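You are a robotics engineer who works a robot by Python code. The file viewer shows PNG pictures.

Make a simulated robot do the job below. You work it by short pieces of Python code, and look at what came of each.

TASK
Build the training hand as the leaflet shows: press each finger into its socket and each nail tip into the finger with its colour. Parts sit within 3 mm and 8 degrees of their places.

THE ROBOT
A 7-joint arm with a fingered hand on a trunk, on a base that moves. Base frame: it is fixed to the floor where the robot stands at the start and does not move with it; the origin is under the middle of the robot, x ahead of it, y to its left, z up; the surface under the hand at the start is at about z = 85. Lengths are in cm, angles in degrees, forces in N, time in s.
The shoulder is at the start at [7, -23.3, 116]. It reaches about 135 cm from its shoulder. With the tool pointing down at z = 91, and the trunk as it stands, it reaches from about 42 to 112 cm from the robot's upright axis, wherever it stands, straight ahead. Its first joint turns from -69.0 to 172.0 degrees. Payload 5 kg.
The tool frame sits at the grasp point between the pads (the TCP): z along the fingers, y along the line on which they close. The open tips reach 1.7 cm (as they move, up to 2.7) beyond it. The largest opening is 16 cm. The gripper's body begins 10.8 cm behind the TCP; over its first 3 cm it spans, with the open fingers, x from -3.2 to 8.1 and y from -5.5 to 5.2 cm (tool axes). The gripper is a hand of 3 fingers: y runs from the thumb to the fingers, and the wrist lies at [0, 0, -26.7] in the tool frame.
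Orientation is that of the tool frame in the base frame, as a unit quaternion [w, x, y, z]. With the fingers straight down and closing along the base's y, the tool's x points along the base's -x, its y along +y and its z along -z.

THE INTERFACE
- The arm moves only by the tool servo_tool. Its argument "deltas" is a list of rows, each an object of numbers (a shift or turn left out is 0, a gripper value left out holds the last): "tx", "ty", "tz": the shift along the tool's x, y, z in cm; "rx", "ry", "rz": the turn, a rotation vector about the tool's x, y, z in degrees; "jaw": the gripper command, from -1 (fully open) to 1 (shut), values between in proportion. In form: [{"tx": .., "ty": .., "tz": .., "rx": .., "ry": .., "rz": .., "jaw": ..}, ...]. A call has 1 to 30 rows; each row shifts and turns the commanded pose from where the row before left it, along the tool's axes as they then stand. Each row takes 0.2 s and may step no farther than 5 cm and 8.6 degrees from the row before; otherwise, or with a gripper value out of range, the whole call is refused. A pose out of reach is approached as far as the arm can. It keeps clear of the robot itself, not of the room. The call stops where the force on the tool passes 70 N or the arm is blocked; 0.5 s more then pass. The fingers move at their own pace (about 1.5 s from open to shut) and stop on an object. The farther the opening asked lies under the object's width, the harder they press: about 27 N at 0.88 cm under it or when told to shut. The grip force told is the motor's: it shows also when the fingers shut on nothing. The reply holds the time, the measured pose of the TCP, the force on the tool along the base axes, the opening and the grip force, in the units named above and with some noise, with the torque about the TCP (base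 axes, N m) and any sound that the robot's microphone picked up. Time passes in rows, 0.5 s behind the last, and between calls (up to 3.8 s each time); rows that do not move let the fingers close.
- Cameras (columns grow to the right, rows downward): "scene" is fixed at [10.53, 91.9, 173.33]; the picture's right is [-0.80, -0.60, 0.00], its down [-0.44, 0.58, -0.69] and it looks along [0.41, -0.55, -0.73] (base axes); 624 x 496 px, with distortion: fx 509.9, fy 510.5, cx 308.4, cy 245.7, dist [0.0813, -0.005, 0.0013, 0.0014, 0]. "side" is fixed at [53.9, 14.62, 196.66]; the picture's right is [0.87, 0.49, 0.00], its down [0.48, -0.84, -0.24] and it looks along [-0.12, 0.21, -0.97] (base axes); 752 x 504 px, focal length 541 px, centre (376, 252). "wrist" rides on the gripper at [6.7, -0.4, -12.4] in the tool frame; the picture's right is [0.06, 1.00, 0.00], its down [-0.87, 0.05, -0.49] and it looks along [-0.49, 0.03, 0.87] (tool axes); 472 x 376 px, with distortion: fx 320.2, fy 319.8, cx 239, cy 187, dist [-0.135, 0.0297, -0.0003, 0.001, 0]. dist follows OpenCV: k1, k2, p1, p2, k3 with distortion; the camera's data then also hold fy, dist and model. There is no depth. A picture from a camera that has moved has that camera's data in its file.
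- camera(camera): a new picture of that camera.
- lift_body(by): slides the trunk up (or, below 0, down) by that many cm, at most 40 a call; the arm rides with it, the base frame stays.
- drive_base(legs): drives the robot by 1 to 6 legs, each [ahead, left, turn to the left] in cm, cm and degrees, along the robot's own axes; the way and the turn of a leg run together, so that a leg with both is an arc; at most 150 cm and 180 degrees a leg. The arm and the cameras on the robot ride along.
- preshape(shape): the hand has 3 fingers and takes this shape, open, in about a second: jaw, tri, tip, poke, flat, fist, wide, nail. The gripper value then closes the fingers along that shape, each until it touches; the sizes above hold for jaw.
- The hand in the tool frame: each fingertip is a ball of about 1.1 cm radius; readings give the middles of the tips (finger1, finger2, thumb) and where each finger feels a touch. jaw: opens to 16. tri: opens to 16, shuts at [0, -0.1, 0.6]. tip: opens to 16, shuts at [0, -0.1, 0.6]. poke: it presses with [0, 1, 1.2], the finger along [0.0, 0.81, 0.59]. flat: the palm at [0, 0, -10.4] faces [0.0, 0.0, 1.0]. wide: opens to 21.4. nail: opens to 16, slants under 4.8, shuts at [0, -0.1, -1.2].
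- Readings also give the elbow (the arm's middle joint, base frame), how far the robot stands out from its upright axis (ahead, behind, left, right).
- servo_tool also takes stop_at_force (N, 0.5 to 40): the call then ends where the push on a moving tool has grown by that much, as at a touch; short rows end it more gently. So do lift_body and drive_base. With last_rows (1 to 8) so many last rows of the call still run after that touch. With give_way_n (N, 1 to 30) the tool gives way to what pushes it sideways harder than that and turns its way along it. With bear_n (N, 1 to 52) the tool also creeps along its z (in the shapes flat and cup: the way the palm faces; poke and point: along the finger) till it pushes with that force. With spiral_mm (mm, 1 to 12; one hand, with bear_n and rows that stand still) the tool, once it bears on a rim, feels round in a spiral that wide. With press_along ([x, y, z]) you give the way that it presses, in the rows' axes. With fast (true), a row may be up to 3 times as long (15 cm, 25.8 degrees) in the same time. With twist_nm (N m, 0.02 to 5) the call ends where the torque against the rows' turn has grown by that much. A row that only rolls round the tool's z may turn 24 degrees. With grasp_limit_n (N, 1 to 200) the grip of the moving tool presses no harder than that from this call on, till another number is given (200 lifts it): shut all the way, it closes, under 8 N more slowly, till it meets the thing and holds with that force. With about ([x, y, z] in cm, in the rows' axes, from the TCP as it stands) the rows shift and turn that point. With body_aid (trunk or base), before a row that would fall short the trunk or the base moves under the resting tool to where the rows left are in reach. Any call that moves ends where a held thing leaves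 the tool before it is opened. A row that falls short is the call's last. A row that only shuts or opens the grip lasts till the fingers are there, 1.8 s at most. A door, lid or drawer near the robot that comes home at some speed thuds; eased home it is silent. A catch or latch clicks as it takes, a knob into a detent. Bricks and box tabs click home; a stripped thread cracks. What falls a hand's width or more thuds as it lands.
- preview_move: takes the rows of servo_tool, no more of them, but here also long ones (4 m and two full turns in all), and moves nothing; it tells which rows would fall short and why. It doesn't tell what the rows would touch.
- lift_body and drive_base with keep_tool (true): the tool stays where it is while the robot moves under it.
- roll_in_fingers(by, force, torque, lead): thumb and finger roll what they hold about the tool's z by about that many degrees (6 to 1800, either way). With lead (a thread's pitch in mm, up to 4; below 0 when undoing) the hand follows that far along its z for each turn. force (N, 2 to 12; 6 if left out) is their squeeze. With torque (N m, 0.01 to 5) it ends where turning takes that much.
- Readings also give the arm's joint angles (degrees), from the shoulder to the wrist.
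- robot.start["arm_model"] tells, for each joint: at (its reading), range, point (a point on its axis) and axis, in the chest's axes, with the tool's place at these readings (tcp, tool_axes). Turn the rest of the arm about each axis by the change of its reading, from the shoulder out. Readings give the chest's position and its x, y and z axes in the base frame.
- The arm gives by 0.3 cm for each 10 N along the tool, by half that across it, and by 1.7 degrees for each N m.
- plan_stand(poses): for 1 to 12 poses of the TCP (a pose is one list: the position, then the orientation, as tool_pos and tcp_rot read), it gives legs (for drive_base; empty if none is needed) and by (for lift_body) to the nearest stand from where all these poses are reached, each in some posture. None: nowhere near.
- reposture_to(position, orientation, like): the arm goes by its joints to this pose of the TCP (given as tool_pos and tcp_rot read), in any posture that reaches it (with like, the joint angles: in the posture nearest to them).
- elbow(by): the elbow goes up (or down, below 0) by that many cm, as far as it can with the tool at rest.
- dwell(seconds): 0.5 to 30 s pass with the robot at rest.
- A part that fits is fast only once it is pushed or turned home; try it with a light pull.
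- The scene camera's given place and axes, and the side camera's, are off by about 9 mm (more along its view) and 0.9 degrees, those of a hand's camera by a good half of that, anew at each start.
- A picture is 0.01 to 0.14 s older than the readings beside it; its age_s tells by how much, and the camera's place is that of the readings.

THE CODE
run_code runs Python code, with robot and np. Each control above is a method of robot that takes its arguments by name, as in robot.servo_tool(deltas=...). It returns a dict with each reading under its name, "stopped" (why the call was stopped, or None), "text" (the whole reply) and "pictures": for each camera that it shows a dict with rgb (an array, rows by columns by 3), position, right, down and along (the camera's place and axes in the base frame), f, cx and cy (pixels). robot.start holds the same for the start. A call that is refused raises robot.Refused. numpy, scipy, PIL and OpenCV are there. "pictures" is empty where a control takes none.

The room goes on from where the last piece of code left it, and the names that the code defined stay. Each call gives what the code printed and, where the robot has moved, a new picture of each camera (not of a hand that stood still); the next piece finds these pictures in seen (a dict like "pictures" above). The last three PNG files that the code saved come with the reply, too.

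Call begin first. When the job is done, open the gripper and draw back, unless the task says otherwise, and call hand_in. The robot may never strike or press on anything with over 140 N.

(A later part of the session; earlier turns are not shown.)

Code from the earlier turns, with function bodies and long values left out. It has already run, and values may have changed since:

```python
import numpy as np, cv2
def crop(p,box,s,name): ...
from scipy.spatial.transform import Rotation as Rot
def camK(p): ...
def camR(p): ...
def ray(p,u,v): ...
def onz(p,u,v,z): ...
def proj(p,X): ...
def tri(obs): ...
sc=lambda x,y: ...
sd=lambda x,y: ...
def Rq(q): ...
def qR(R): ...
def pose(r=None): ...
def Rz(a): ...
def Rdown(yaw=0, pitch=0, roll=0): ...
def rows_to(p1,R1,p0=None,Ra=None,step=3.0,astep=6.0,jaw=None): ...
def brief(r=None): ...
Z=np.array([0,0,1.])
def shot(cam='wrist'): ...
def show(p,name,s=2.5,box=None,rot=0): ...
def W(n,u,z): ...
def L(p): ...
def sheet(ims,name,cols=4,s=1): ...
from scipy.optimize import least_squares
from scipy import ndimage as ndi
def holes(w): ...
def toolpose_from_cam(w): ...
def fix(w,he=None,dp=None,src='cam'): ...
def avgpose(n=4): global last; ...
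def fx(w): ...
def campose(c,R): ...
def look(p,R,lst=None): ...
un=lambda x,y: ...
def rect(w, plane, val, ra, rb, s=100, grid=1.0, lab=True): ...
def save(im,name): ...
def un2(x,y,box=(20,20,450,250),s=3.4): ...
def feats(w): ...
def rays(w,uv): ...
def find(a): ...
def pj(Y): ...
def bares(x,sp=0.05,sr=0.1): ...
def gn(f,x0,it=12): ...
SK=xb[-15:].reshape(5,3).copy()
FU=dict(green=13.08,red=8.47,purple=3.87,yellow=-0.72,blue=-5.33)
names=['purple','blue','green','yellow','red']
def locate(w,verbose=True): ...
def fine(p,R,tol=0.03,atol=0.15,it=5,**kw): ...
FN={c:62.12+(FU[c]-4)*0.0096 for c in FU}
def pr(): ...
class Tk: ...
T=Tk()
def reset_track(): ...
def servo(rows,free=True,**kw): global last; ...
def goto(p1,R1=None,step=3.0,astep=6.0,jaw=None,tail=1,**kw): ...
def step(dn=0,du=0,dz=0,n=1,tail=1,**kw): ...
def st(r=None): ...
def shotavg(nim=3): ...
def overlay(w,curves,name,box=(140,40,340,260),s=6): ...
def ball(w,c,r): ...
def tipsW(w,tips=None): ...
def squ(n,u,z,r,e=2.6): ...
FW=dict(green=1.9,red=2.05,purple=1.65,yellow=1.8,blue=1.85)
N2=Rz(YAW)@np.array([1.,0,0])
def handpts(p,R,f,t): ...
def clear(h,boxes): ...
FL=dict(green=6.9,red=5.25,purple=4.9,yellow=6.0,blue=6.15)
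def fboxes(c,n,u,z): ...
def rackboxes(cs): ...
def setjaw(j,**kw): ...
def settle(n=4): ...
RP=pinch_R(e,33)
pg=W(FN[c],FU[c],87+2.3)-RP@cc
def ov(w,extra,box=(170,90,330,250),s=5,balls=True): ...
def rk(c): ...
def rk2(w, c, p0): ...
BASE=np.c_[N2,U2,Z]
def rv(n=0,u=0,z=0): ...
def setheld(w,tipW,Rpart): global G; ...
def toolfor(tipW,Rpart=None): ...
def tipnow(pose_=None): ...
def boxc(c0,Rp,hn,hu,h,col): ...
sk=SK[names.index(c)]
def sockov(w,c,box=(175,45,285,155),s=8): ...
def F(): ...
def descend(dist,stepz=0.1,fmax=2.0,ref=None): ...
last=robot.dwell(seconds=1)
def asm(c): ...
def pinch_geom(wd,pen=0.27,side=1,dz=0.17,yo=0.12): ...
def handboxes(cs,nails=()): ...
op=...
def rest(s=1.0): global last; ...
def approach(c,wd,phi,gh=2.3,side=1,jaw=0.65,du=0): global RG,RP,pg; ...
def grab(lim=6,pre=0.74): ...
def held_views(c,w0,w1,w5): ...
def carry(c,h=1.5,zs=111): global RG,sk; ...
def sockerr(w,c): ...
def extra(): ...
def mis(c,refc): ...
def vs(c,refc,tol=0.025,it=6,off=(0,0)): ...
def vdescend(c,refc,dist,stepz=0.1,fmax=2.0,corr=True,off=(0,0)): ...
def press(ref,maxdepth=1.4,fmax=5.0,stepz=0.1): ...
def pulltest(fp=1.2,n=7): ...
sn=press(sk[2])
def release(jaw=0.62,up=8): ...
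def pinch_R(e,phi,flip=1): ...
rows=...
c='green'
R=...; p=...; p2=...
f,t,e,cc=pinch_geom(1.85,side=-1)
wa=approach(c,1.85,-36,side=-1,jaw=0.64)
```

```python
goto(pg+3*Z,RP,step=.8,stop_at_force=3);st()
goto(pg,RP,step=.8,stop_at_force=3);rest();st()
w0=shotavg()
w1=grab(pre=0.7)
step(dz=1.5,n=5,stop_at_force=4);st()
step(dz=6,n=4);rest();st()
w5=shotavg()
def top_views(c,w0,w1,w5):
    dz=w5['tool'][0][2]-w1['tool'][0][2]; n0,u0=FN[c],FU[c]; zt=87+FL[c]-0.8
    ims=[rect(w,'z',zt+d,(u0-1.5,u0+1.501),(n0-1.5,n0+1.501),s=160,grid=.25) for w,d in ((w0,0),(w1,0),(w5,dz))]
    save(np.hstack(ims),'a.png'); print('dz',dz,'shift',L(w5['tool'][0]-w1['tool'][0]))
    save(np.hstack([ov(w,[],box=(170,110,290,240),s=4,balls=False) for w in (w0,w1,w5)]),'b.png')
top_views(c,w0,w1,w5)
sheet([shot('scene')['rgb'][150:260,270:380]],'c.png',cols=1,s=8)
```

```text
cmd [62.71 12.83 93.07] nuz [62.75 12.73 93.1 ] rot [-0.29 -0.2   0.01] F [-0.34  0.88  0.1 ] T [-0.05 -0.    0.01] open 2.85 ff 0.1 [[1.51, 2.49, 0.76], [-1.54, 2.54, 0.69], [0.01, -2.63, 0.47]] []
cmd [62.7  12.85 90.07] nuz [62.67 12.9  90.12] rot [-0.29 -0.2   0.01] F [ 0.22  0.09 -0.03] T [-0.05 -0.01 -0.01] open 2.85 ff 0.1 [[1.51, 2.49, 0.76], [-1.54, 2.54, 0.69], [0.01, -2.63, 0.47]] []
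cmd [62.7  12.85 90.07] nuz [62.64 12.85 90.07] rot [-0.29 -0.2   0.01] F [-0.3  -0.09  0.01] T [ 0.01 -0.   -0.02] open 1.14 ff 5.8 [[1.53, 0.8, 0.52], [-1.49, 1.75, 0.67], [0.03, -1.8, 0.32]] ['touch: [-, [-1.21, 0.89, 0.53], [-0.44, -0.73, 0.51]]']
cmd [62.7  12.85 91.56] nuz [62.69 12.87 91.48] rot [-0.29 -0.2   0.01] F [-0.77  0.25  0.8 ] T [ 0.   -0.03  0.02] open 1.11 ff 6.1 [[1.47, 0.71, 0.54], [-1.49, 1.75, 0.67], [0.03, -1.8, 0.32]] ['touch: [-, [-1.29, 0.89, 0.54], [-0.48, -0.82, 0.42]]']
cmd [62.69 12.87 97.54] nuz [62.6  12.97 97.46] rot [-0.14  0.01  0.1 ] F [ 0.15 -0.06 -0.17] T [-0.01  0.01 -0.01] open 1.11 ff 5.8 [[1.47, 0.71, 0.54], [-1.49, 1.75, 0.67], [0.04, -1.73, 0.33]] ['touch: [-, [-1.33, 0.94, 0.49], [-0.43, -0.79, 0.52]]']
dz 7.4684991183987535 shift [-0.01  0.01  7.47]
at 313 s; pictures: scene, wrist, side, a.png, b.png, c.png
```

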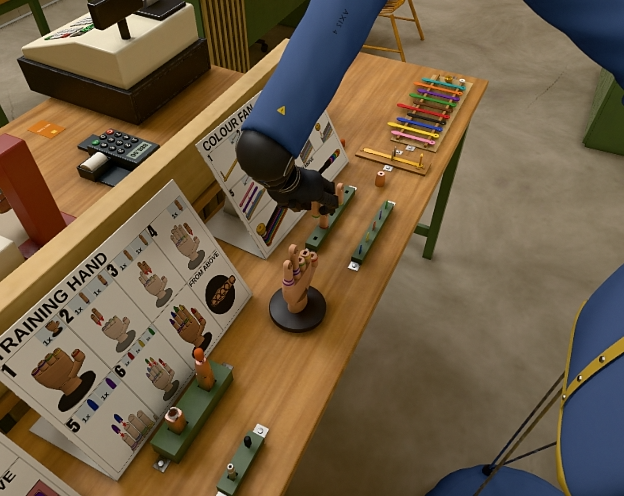

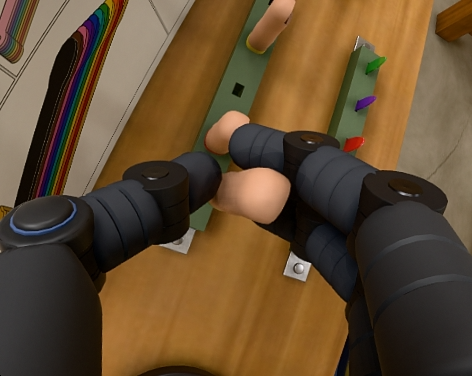

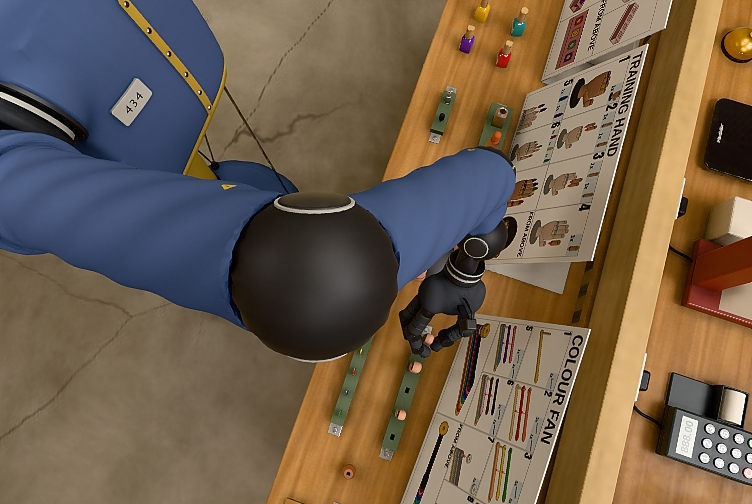

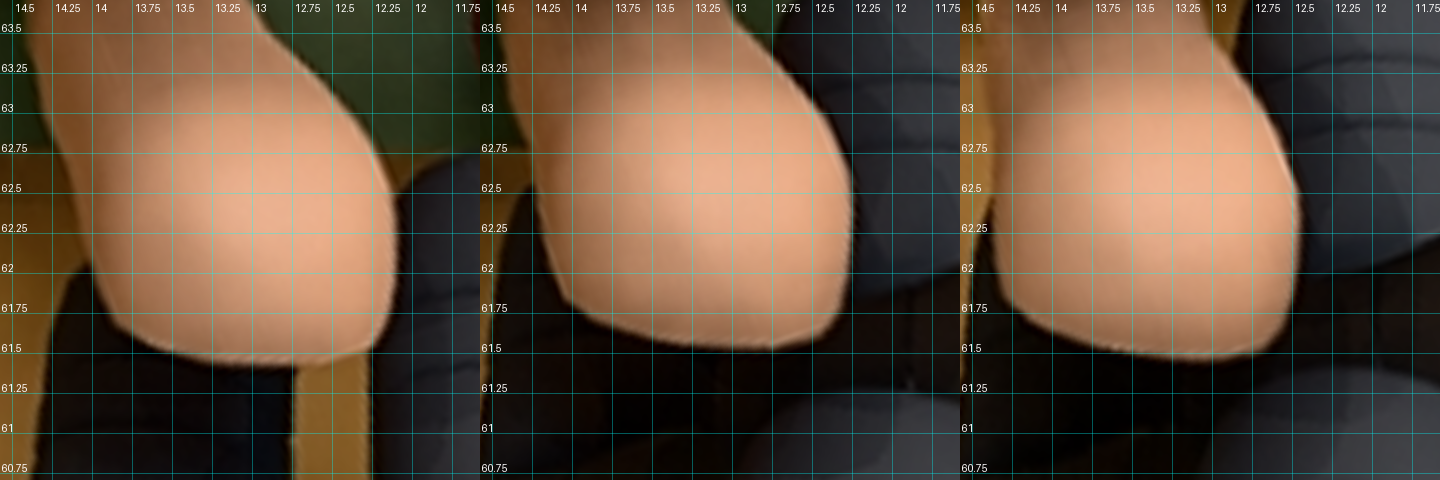

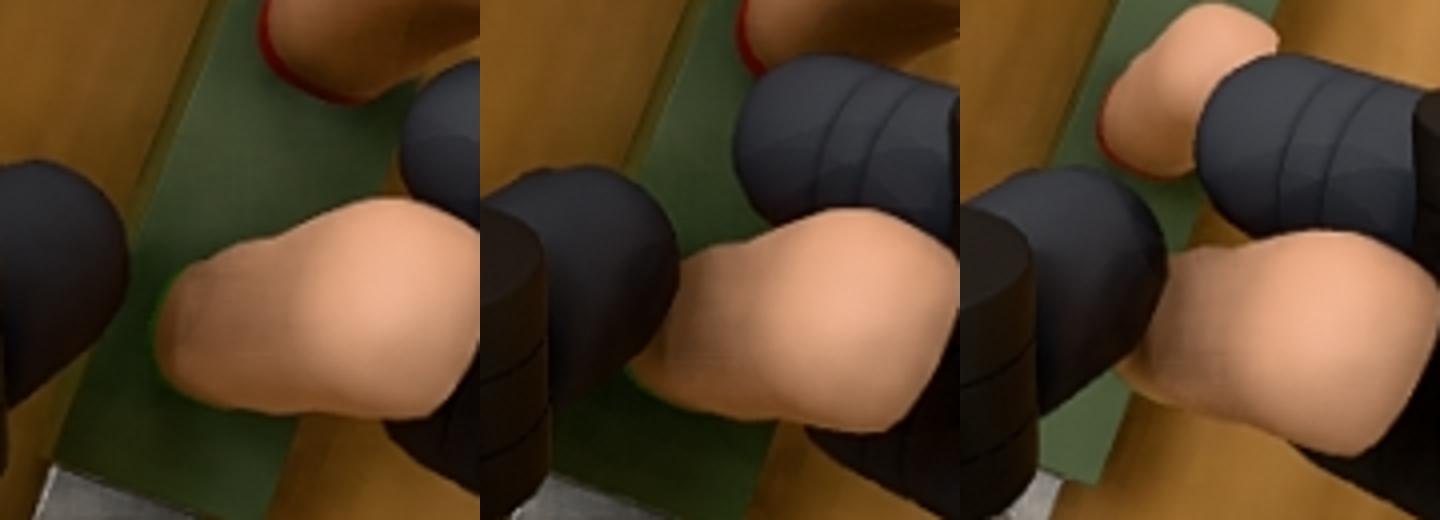

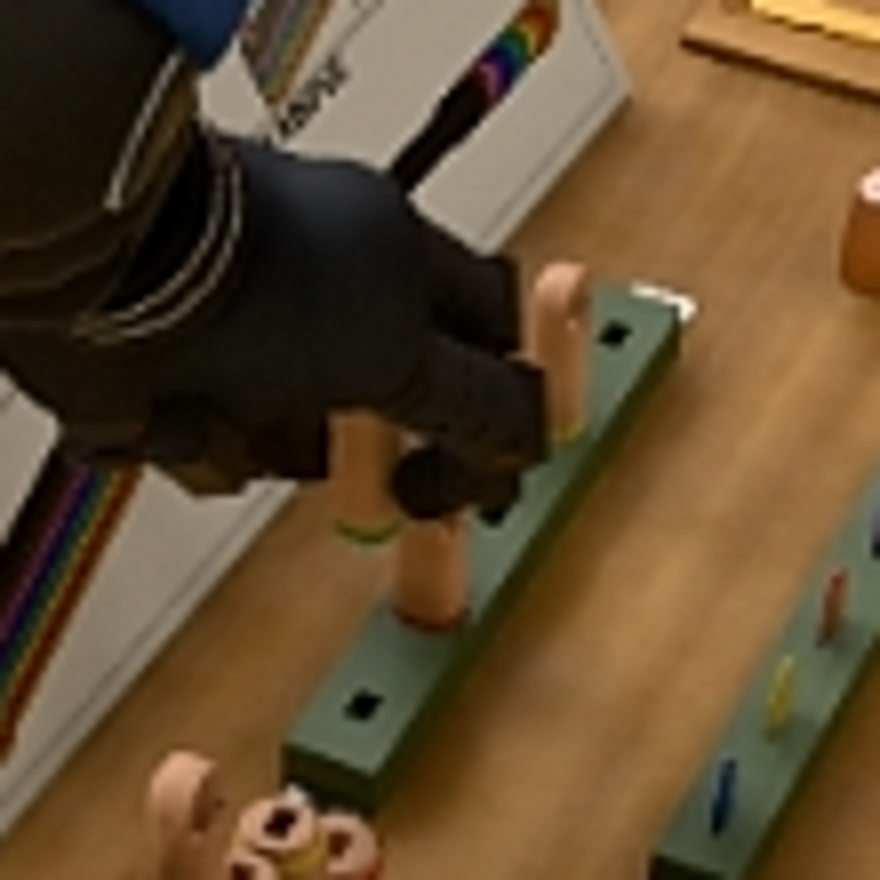

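```python
from scipy.optimize import minimize
BOX=(190,140,310,245);SS=6
def skinmask(w):
    im=cv2.resize(w['rgb'][BOX[1]:BOX[3],BOX[0]:BOX[2]],None,fx=SS,fy=SS,interpolation=cv2.INTER_CUBIC).astype(float)
    R_,G_,B_=im[...,0],im[...,1],im[...,2]
    return im,(R_>G_*1.25)&(R_>70)&(B_>0.30*R_)&(R_>B_*1.5)
def rings(c,hw=None):
    r=FW[c]/2-0.04; Lh=FL[c]+0.05; out=[]
    t=np.linspace(0,2*np.pi,48,endpoint=False);f=lambda x,e=2.6:np.sign(x)*np.abs(x)**(2/e)
    for z,k in [(0,1),(0.2*Lh,1.0),(0.5*Lh,.97),(Lh-1.3,1)]:
        out.append(np.c_[r*k*f(np.cos(t)),r*k*f(np.sin(t)),np.full(48,z)])
    for h in (0.001,0.45,0.8,1.05,1.2,1.28):
        z=Lh-1.3+h; s_=max(0,(h-0.4)/0.9); k=(1-s_**2.3)**(1/2.3)
        out.append(np.c_[np.maximum(r*k*f(np.cos(t))-0.25*(1-k),-r+0.43),r*k*f(np.sin(t)),np.full(48,z)])
    return out
def silh(w,rg,X0,Rp):
    m=np.zeros(((BOX[3]-BOX[1])*SS,(BOX[2]-BOX[0])*SS),np.uint8)
    q=[((proj(w,X0+r@Rp.T)+.5-BOX[:2])*SS-.5)*16 for r in rg]
    for a,b in zip(q[:-1],q[1:]): cv2.fillConvexPoly(m,cv2.convexHull(np.vstack([a,b]).astype(np.int32)),255,cv2.LINE_AA,4)
    return m/255.
def draw(w,rg,X0,Rp):
    im,m=skinmask(w); s_=silh(w,rg,X0,Rp)>.5; e=s_^ndi.binary_erosion(s_); im=im.clip(0,255).astype(np.uint8); im[e]=(0,255,255); return im
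rg=rings(c)
X0=W(FN[c],FU[c],87.05)
save(np.vstack([np.hstack([draw(w0,rg,X0,BASE),draw(w5,rg,X0+7.47*Z+W(0,-.13,0),rv(-4.8,1,-3)@BASE)]),np.hstack([np.repeat(skinmask(w)[1][...,None],3,2).astype(np.uint8)*255 for w in (w0,w5)])]),'a.png')
```

```text
at 313 s; pictures: a.png
```

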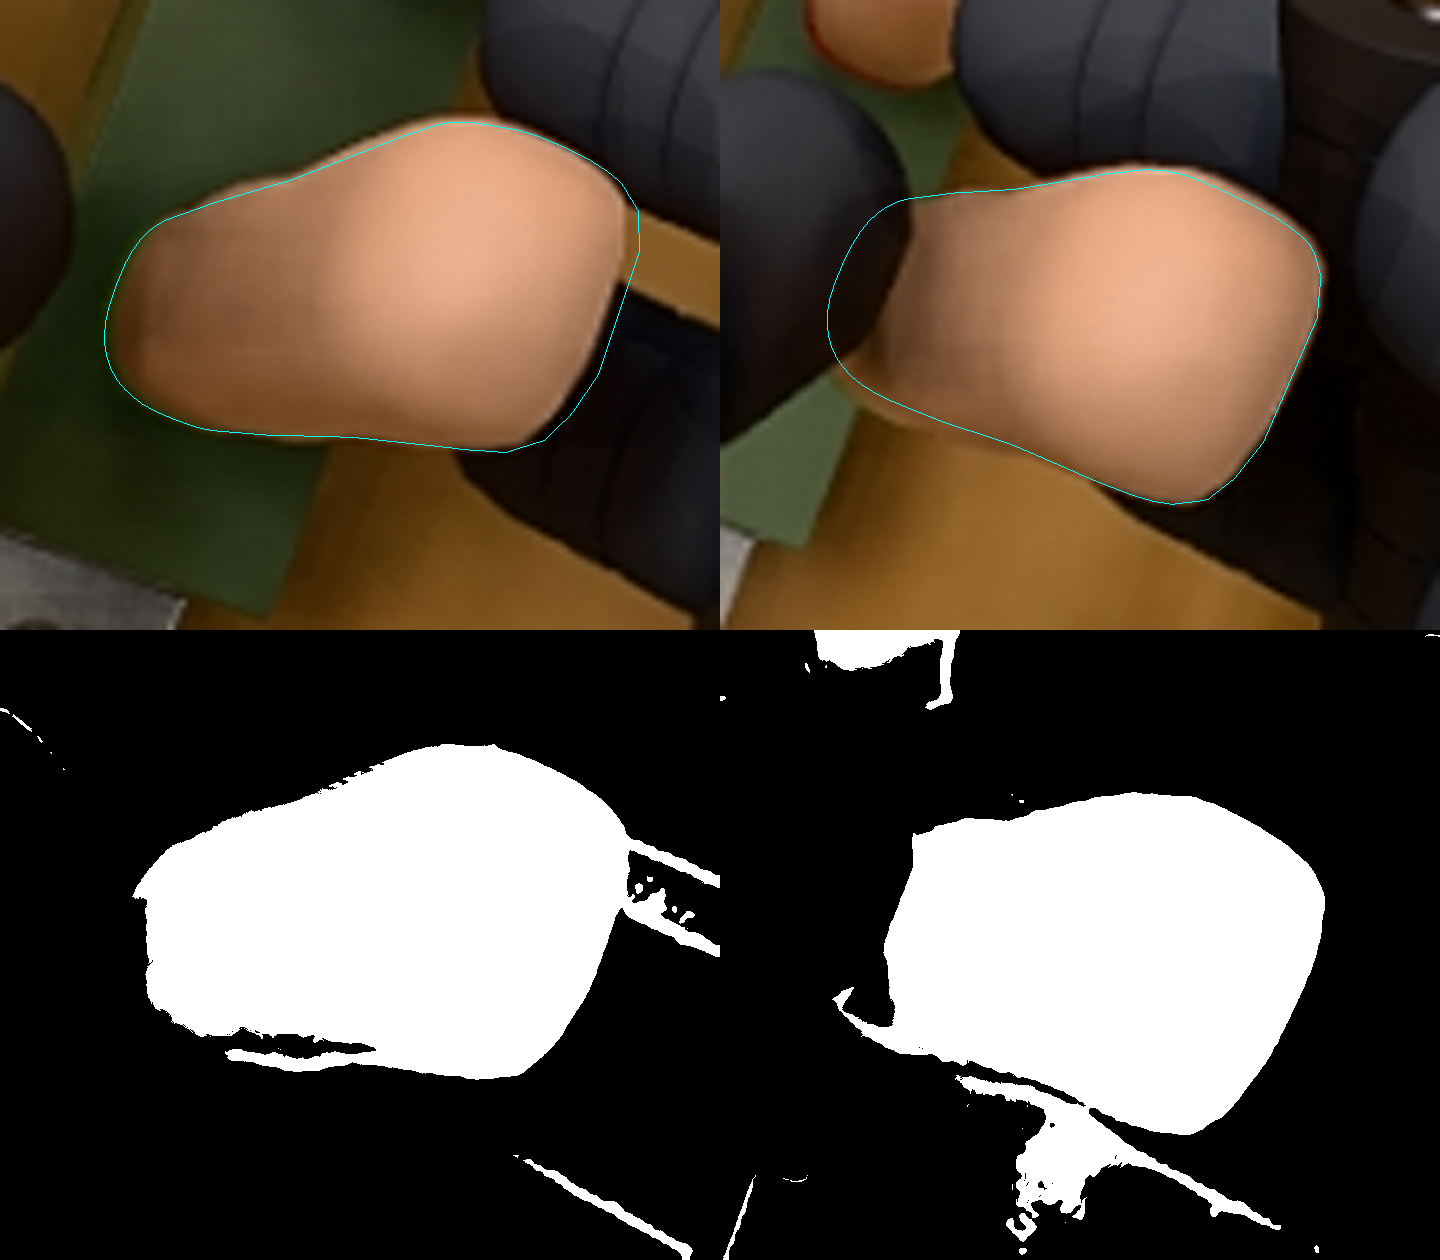

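```python
Rp=rv(-4.2,0.8,-3.5)@BASE
Xb=X0+7.47*Z+W(0,-.07,0.03)
setheld(w5,Xb-0.95*Rp[:,2],Rp)
w=carry(c,zs=113)
tp,Rq_=tipnow(w['tool'])
print(sockerr(w,'yellow'),sockerr(w,'red'))
save(np.hstack([draw(w,rg,tp+.95*Rq_[:,2],Rq_)]),'a.png')
save(sockov(w,c,box=(150,40,330,260),s=5),'b.png')
sheet([shot('scene')['rgb'][215:315,255:355]],'c.png',cols=1,s=9)
```

```text
cmd [ 57.87  30.43 105.26] nuz [ 57.96  30.37 105.38] rot [-0.23 -0.02 -0.04] F [-0.14 -0.06 -0.4 ] T [0.01 0.03 0.01] open 1.11 ff 6.1 [[1.47, 0.71, 0.54], [-1.49, 1.75, 0.67], [0.04, -1.73, 0.33]] ['touch: [-, [-1.3, 0.89, 0.48], [-0.33, -0.77, 0.48]]']
[-0.1  -0.17  1.31] [-0.18  0.26  0.96]
at 328 s; pictures: scene, wrist, side, a.png, b.png, c.png
```

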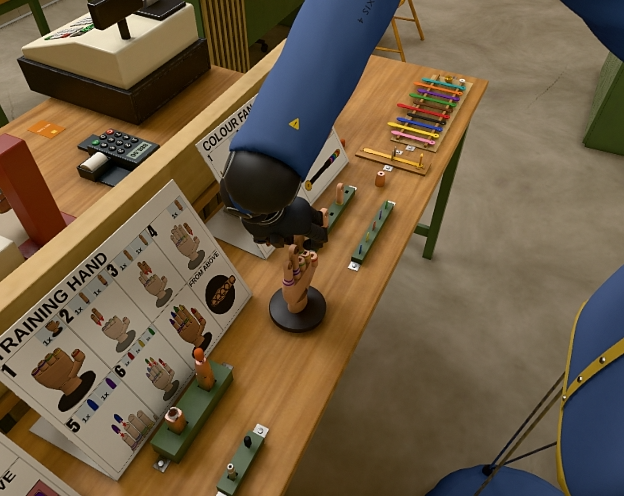

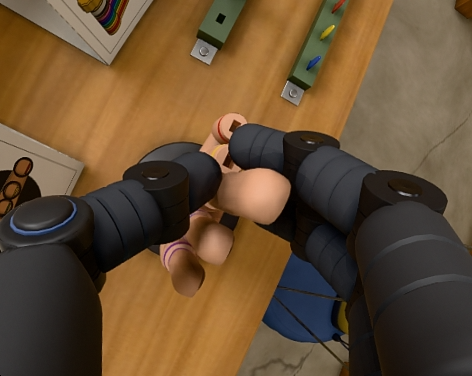

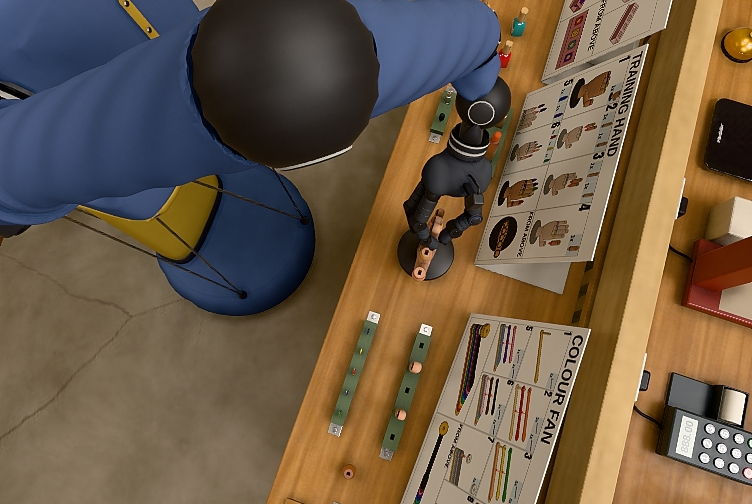

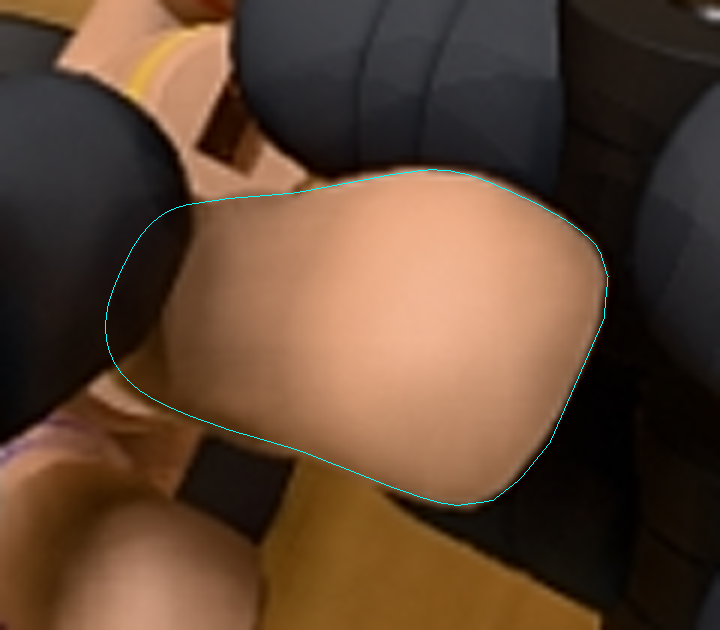

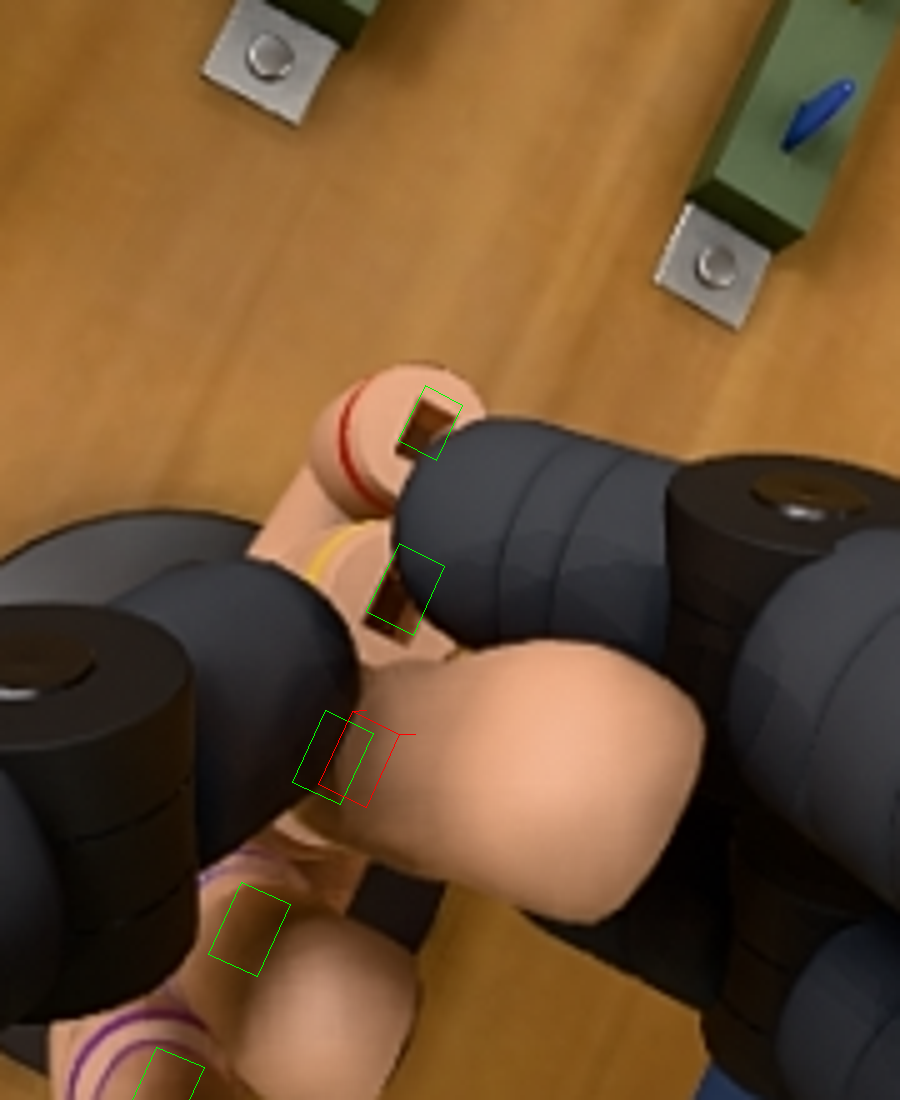

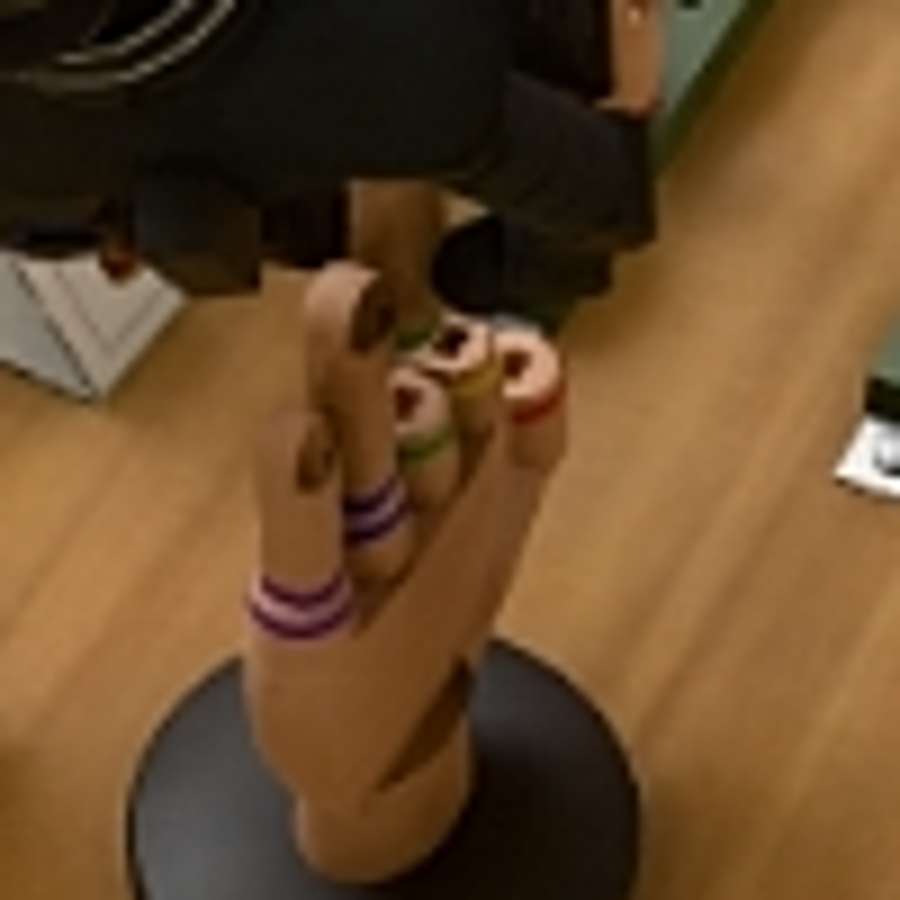

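```python
def sockerr(w,c,dbg=False):
    s_=L(SK[names.index(c)]); im=rect(w,'z',s_[2],(s_[1]-.8,s_[1]+.801),(s_[0]-.65,s_[0]+.651),s=100,grid=0).astype(float)
    r=im[...,0]; occ=ndi.binary_dilation(im[...,2]>0.72*r,iterations=9)
    yy,xx=np.mgrid[:r.shape[0],:r.shape[1]]; nn=.65-yy/100;uu=.8-xx/100
    ok=~occ&(nn**2+uu**2<0.85**2)
    if ok.sum()<2000: return None
    hi=np.percentile(r[ok],85); g=np.clip((r/hi-0.45)/0.45,0,1)
    def m(x):
        d=np.maximum(np.abs(nn-x[0])-.325,np.abs(uu-x[1])-.475); return np.clip(.5+d/.08,0,1)
    best=min((((m((a,b))-g)[ok]**2).mean(),a,b) for a in np.arange(-.2,.21,.05) for b in np.arange(-.25,.26,.05))
    s2=least_squares(lambda x:(m(x)-g)[ok],best[1:],diff_step=None,x_scale=.01)
    return np.r_[s2.x,np.sqrt((s2.fun**2).mean())]
print(sockerr(w,'red'),sockerr(w,'yellow'))
step(du=0.12,dz=-1.2,n=6,tail=3,stop_at_force=2,free=False);rest(.5)
w=vs(c,'red',it=3,tol=.04)
print(sockerr(w,'red'),sockerr(w,'yellow'),L(tipnow()[0]))
save(sockov(w,c,box=(150,40,330,260),s=5),'b.png')
```

```text
[-0.01  0.21  0.07] [0.   0.18 0.18]
  need [-0.    0.05]
  need [-0.    0.05]
  need [ 0.04 -0.04]
[0.05 0.15 0.06] [0.04 0.15 0.32] [ 57.41  30.96 100.13]
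at 332 s; pictures: scene, wrist, side, b.png
```

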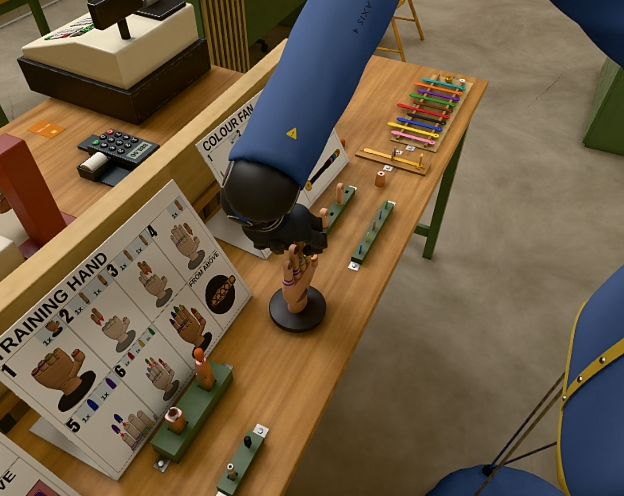

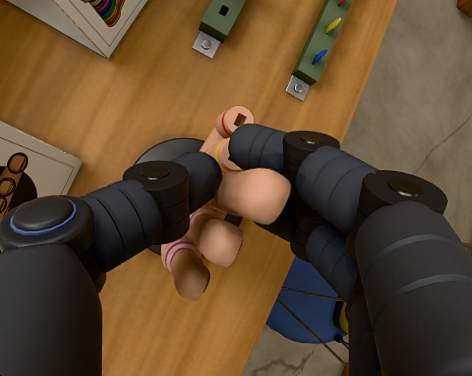

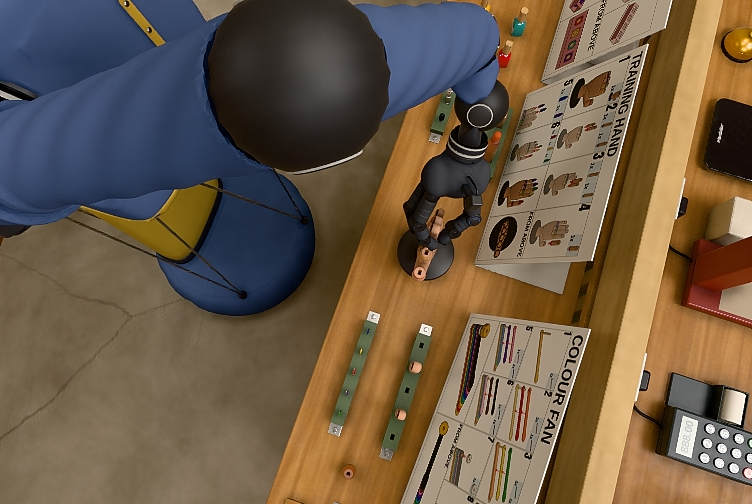

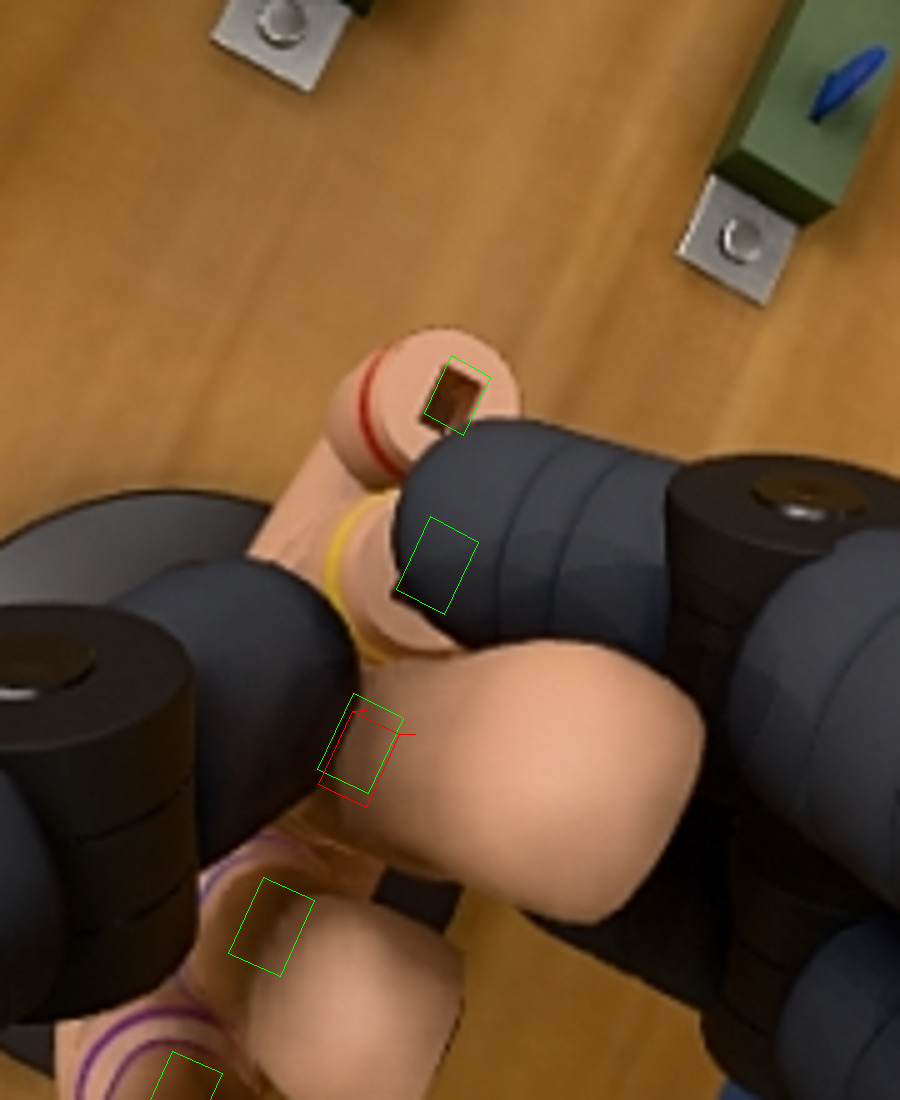

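```python
ok=vdescend(c,'red',0.7,fmax=1.5,off=(0,-0.03));print(ok)
w=shotavg();tp,Rq_=tipnow(w['tool']);save(draw(w,rg,tp+.95*Rq_[:,2],Rq_),'a.png')
```

```text
depth -0.21 need [ 0.05 -0.02] F [ 0.64  0.13 -0.45] 1.11 []
depth -0.11 need [ 0.04 -0.07] F [-0.26 -0.38 -0.24] 1.11 []
depth -0.01 need [ 0.06 -0.01] F [ 0.11 -0.16  0.  ] 1.11 []
depth 0.09 need [0.   0.01] F [-0.09 -0.15  1.67] 1.11 []
False
at 335 s; pictures: scene, wrist, side, a.png
```

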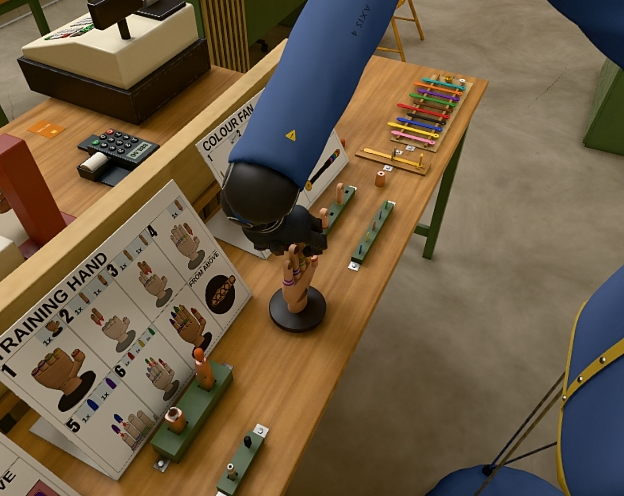

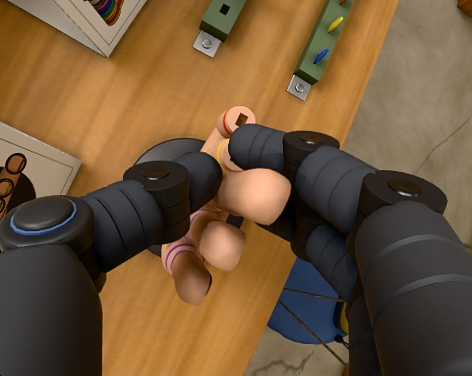

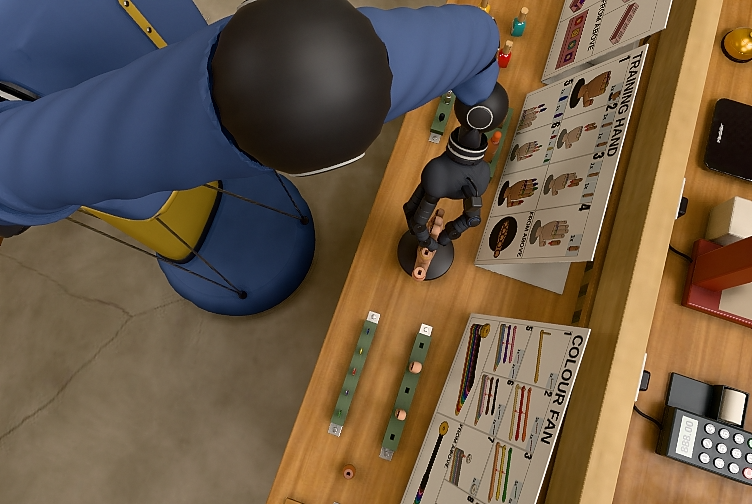

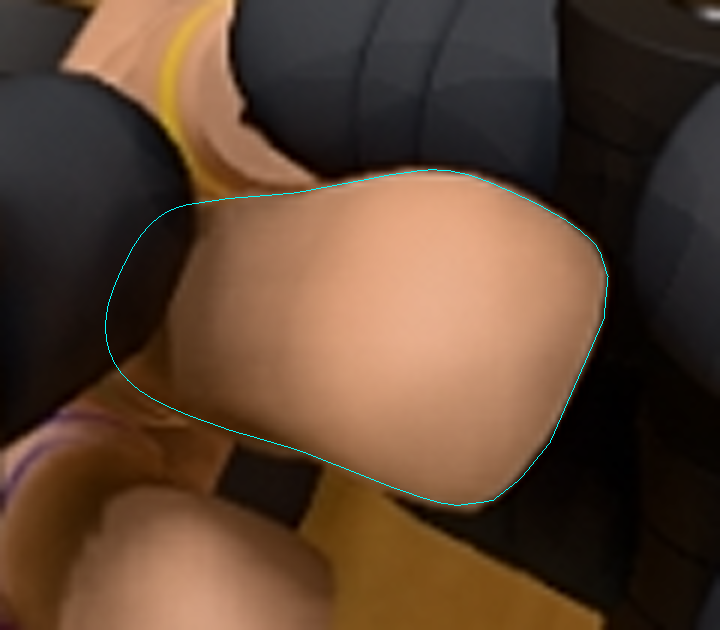

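```python
def peck(c,refc,offs,base=(0,0),ok_depth=0.28,fmax=1.3,zref=None):
    zref=SK[names.index(c)][2] if zref is None else zref
    for o in offs:
        o=np.array(o)+base
        step(dz=zref+0.15-tipnow()[0][2],tail=1,free=False)
        for i in range(2):
            d,w=mis(c,refc); d=d+o
            if np.abs(d).max()<0.04: break
            step(dn=d[0]*.8,du=d[1]*.8,tail=2,free=False)
        good=True
        while zref-tipnow()[0][2]<ok_depth:
            step(dz=-0.11,tail=3,free=False)
            if F()[2]>fmax: good=False;break
        d,w=mis(c,refc)
        print('try',o,'at',-d,'depth %.2f'%(zref-tipnow()[0][2]),'F',F(),good)
        if good: return True
    step(dz=zref+0.15-tipnow()[0][2],tail=1,free=False)
    return False
ok=peck(c,'red',[(-.09,0),(0,-.09),(-.09,-.09),(0,.09),(-.09,.09),(.09,0)],base=np.array([0,-.03]))
w=shotavg();tp,Rq_=tipnow(w['tool']);save(draw(w,rg,tp+.95*Rq_[:,2],Rq_),'a.png')
```

```text
try [-0.09 -0.03] at [-0.08 -0.03] depth 0.29 F [-0.21  0.   -0.48] True
at 341 s; pictures: scene, wrist, side, a.png
```

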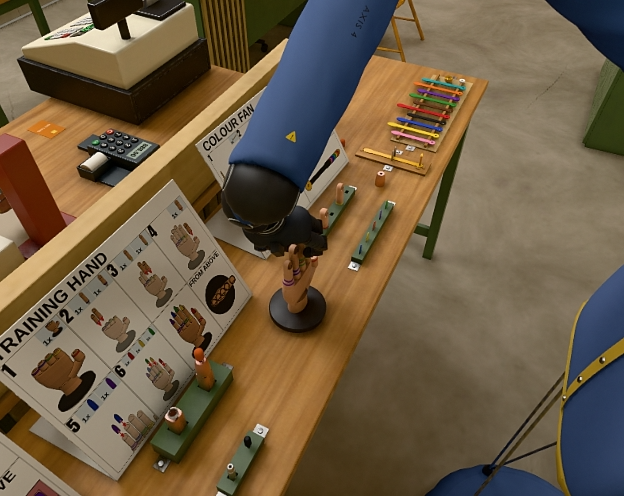

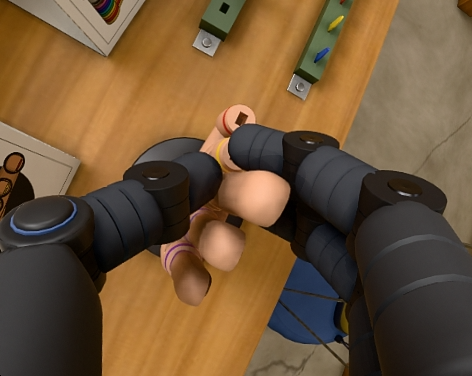

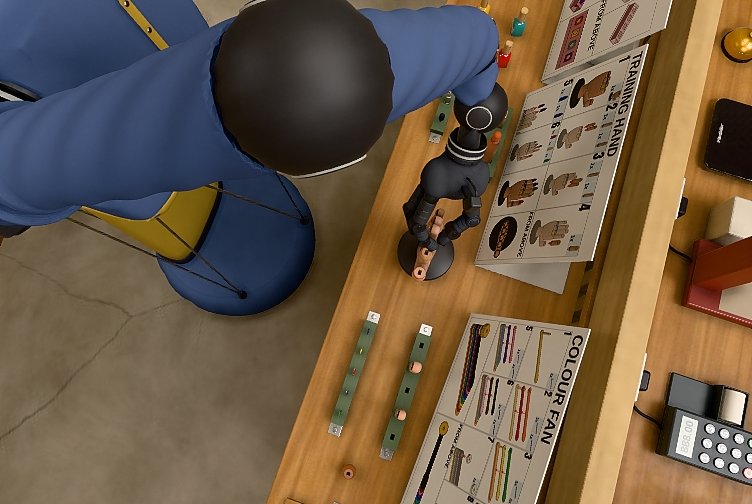

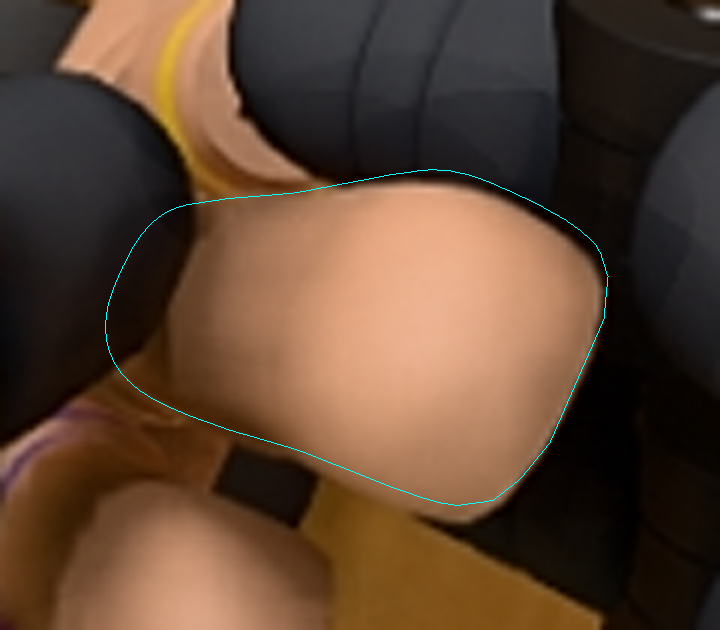

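```python
sn=press(sk[2]); print('snap',sn)
if sn: print('holds',pulltest())
```

```text
depth 0.39 F [-0.4  -0.03  0.14] 1.1 5.7 []
depth 0.49 F [-0.39 -0.28  0.42] 1.05 5.8 []
depth 0.59 F [ 0.5  -0.23  0.8 ] 0.89 6.7 []
depth 0.69 F [1.25 0.12 0.94] 0.89 6.3 []
depth 0.79 F [ 0.92 -0.12  1.55] 0.89 6.1 []
depth 0.89 F [-0.37 -0.07  1.63] 0.88 6.1 []
depth 0.99 F [0.66 0.31 1.34] 0.69 5.9 []
depth 1.09 F [1.25 0.58 2.8 ] 0.68 5.4 []
depth 1.19 F [ 1.32 -0.21  3.58] 0.68 5.7 ['heard: snap']
snap True
 up [57.39 30.88 98.7 ] [1.33 0.54 3.59] []
 up [57.41 30.88 98.78] [ 0.12 -1.46  1.73] []
 up [57.41 30.86 98.86] [ 1.25 -1.83 -1.13] []
 up [57.42 30.84 98.94] [-0.19 -2.42 -2.21] []
holds True
at 354 s; pictures: scene, wrist, side
```

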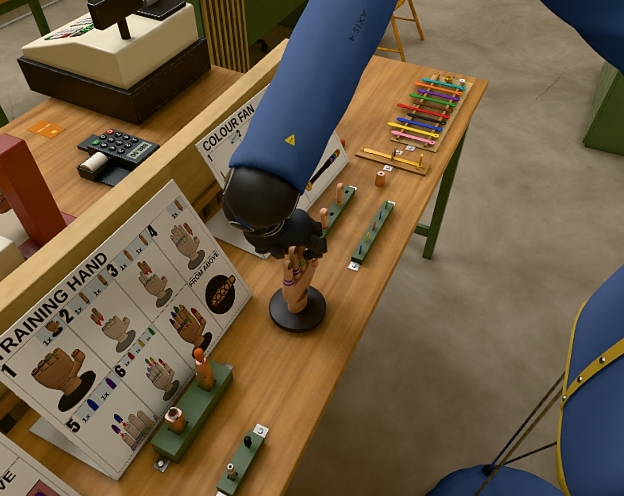

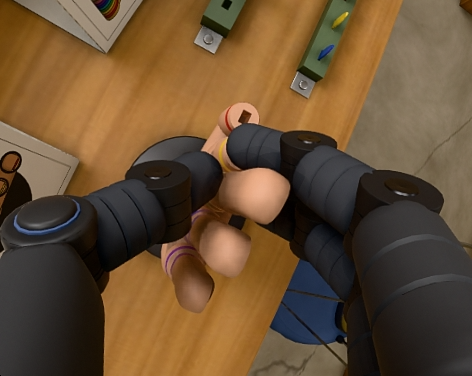

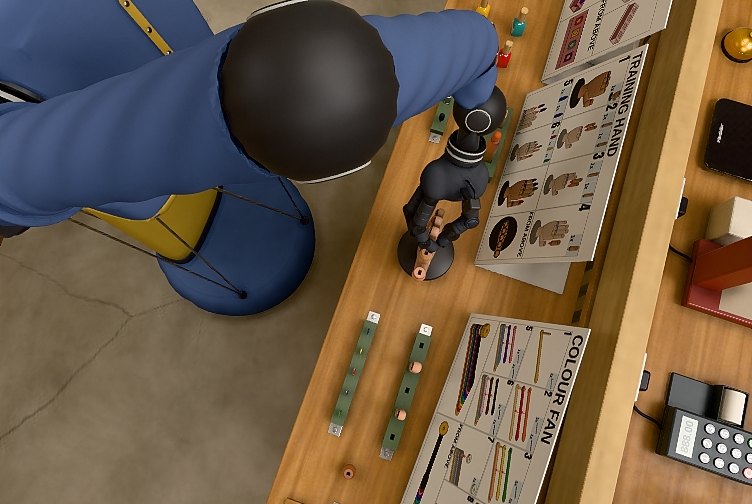

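```python
release(up=10)
c='yellow'
f,t,e,cc=pinch_geom(1.75,side=-1)
R=pinch_R(e,-5); p2=SK[3]+2.3*Z-R@cc
print(clear(handpts(p2,R,f,t),handboxes(['blue','purple','green']))[:3],[min(clear(handpts(p2+dz*Z,R,*op(y)),handboxes(['blue','purple','green','yellow']))[0] for dz in (0,1,2,3,4)) for y in (2.2,2.5)])
goto(W(58,25,114),R,step=2)
wa=approach(c,1.75,-5,side=-1,jaw=0.62)
goto(pg+3*Z,RP,step=.8,stop_at_force=3)
goto(pg,RP,step=.8,stop_at_force=3);rest();st()
w0=shotavg()
w1=grab(pre=0.7)
step(dz=1.5,n=5,stop_at_force=4);st()
step(dz=6,n=4);rest();st()
w5=shotavg()
BOX=(185,110,305,240); rg=rings(c); X0=W(FN[c],FU[c],87.05)
dz=w5['tool'][0][2]-w1['tool'][0][2]
save(np.hstack([draw(w0,rg,X0,BASE),draw(w1,rg,X0,BASE)]),'a.png');save(draw(w5,rg,X0+w5['tool'][0]-w1['tool'][0],BASE),'b.png')
```

```text
cmd [ 57.88  30.51 102.79] nuz [ 57.86  30.35 102.89] rot [-0.12 -0.07  0.03] F [0.06 0.46 0.24] T [ 0.03 -0.04 -0.06] open 2.91 ff 0.2 [[1.54, 2.57, 0.62], [-1.42, 2.62, 0.75], [-0.04, -2.72, 0.48]] []
cmd [ 57.88  30.51 112.77] nuz [ 57.81  30.5  112.68] rot [-0.18 -0.16  0.05] F [-0.16  0.03 -0.07] T [-0.01 -0.01  0.03] open 2.91 ff 0.1 [[1.54, 2.57, 0.62], [-1.42, 2.62, 0.75], [-0.04, -2.72, 0.48]] []
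[(0.51, 'th', 'green_lo'), (0.51, 'th', 'green_up'), (0.56, 'f2', 'green_lo')] [(0.25, 'f2', 'yellow_lo'), (0.52, 'f2', 'yellow_lo')]
cmd [62.6  -1.31 95.84] nuz [62.79 -1.29 95.82] rot [ 0.08  0.11 -0.07] F [ 0.14 -0.1  -0.27] T [0.02 0.02 0.01] open 2.92 ff 0.1 [[1.54, 2.57, 0.62], [-1.42, 2.62, 0.75], [-0.04, -2.72, 0.48]] []
cmd [62.58 -1.33 89.85] nuz [62.54 -1.38 89.98] rot [0.15 0.2  0.02] F [-0.22 -0.1  -0.06] T [ 0.01  0.01 -0.03] open 2.92 ff 0.0 [[1.54, 2.57, 0.62], [-1.42, 2.62, 0.75], [-0.04, -2.72, 0.48]] []
cmd [62.57 -1.34 89.86] nuz [62.52 -1.37 89.97] rot [ 0.15  0.2  -0.08] F [-0.22 -0.12  0.02] T [-0.01  0.01  0.03] open 0.66 ff 5.9 [[1.5, 0.68, 0.45], [-1.48, 1.67, 0.71], [-0.06, -1.65, 0.52]] ['touch: [-, [-1.35, 0.89, 0.65], [-0.25, -0.63, 0.53]]']
cmd [62.58 -1.34 91.35] nuz [62.65 -1.33 91.28] rot [ 0.15  0.2  -0.08] F [0.53 0.61 0.  ] T [ 0.01 -0.    0.01] open 0.66 ff 5.7 [[1.5, 0.68, 0.45], [-1.48, 1.67, 0.71], [-0.06, -1.65, 0.52]] ['touch: [-, [-1.31, 0.84, 0.78], [-0.29, -0.64, 0.53]]']
cmd [62.57 -1.31 97.35] nuz [62.48 -1.08 97.31] rot [ 0.15  0.2  -0.08] F [ 0.18  0.15 -0.33] T [ 0.03 -0.03 -0.03] open 0.66 ff 6.0 [[1.5, 0.68, 0.45], [-1.48, 1.67, 0.71], [-0.06, -1.65, 0.52]] ['touch: [-, [-1.27, 0.9, 0.61], [-0.37, -0.59, 0.52]]']
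at 385 s; pictures: scene, wrist, side, a.png, b.png
```

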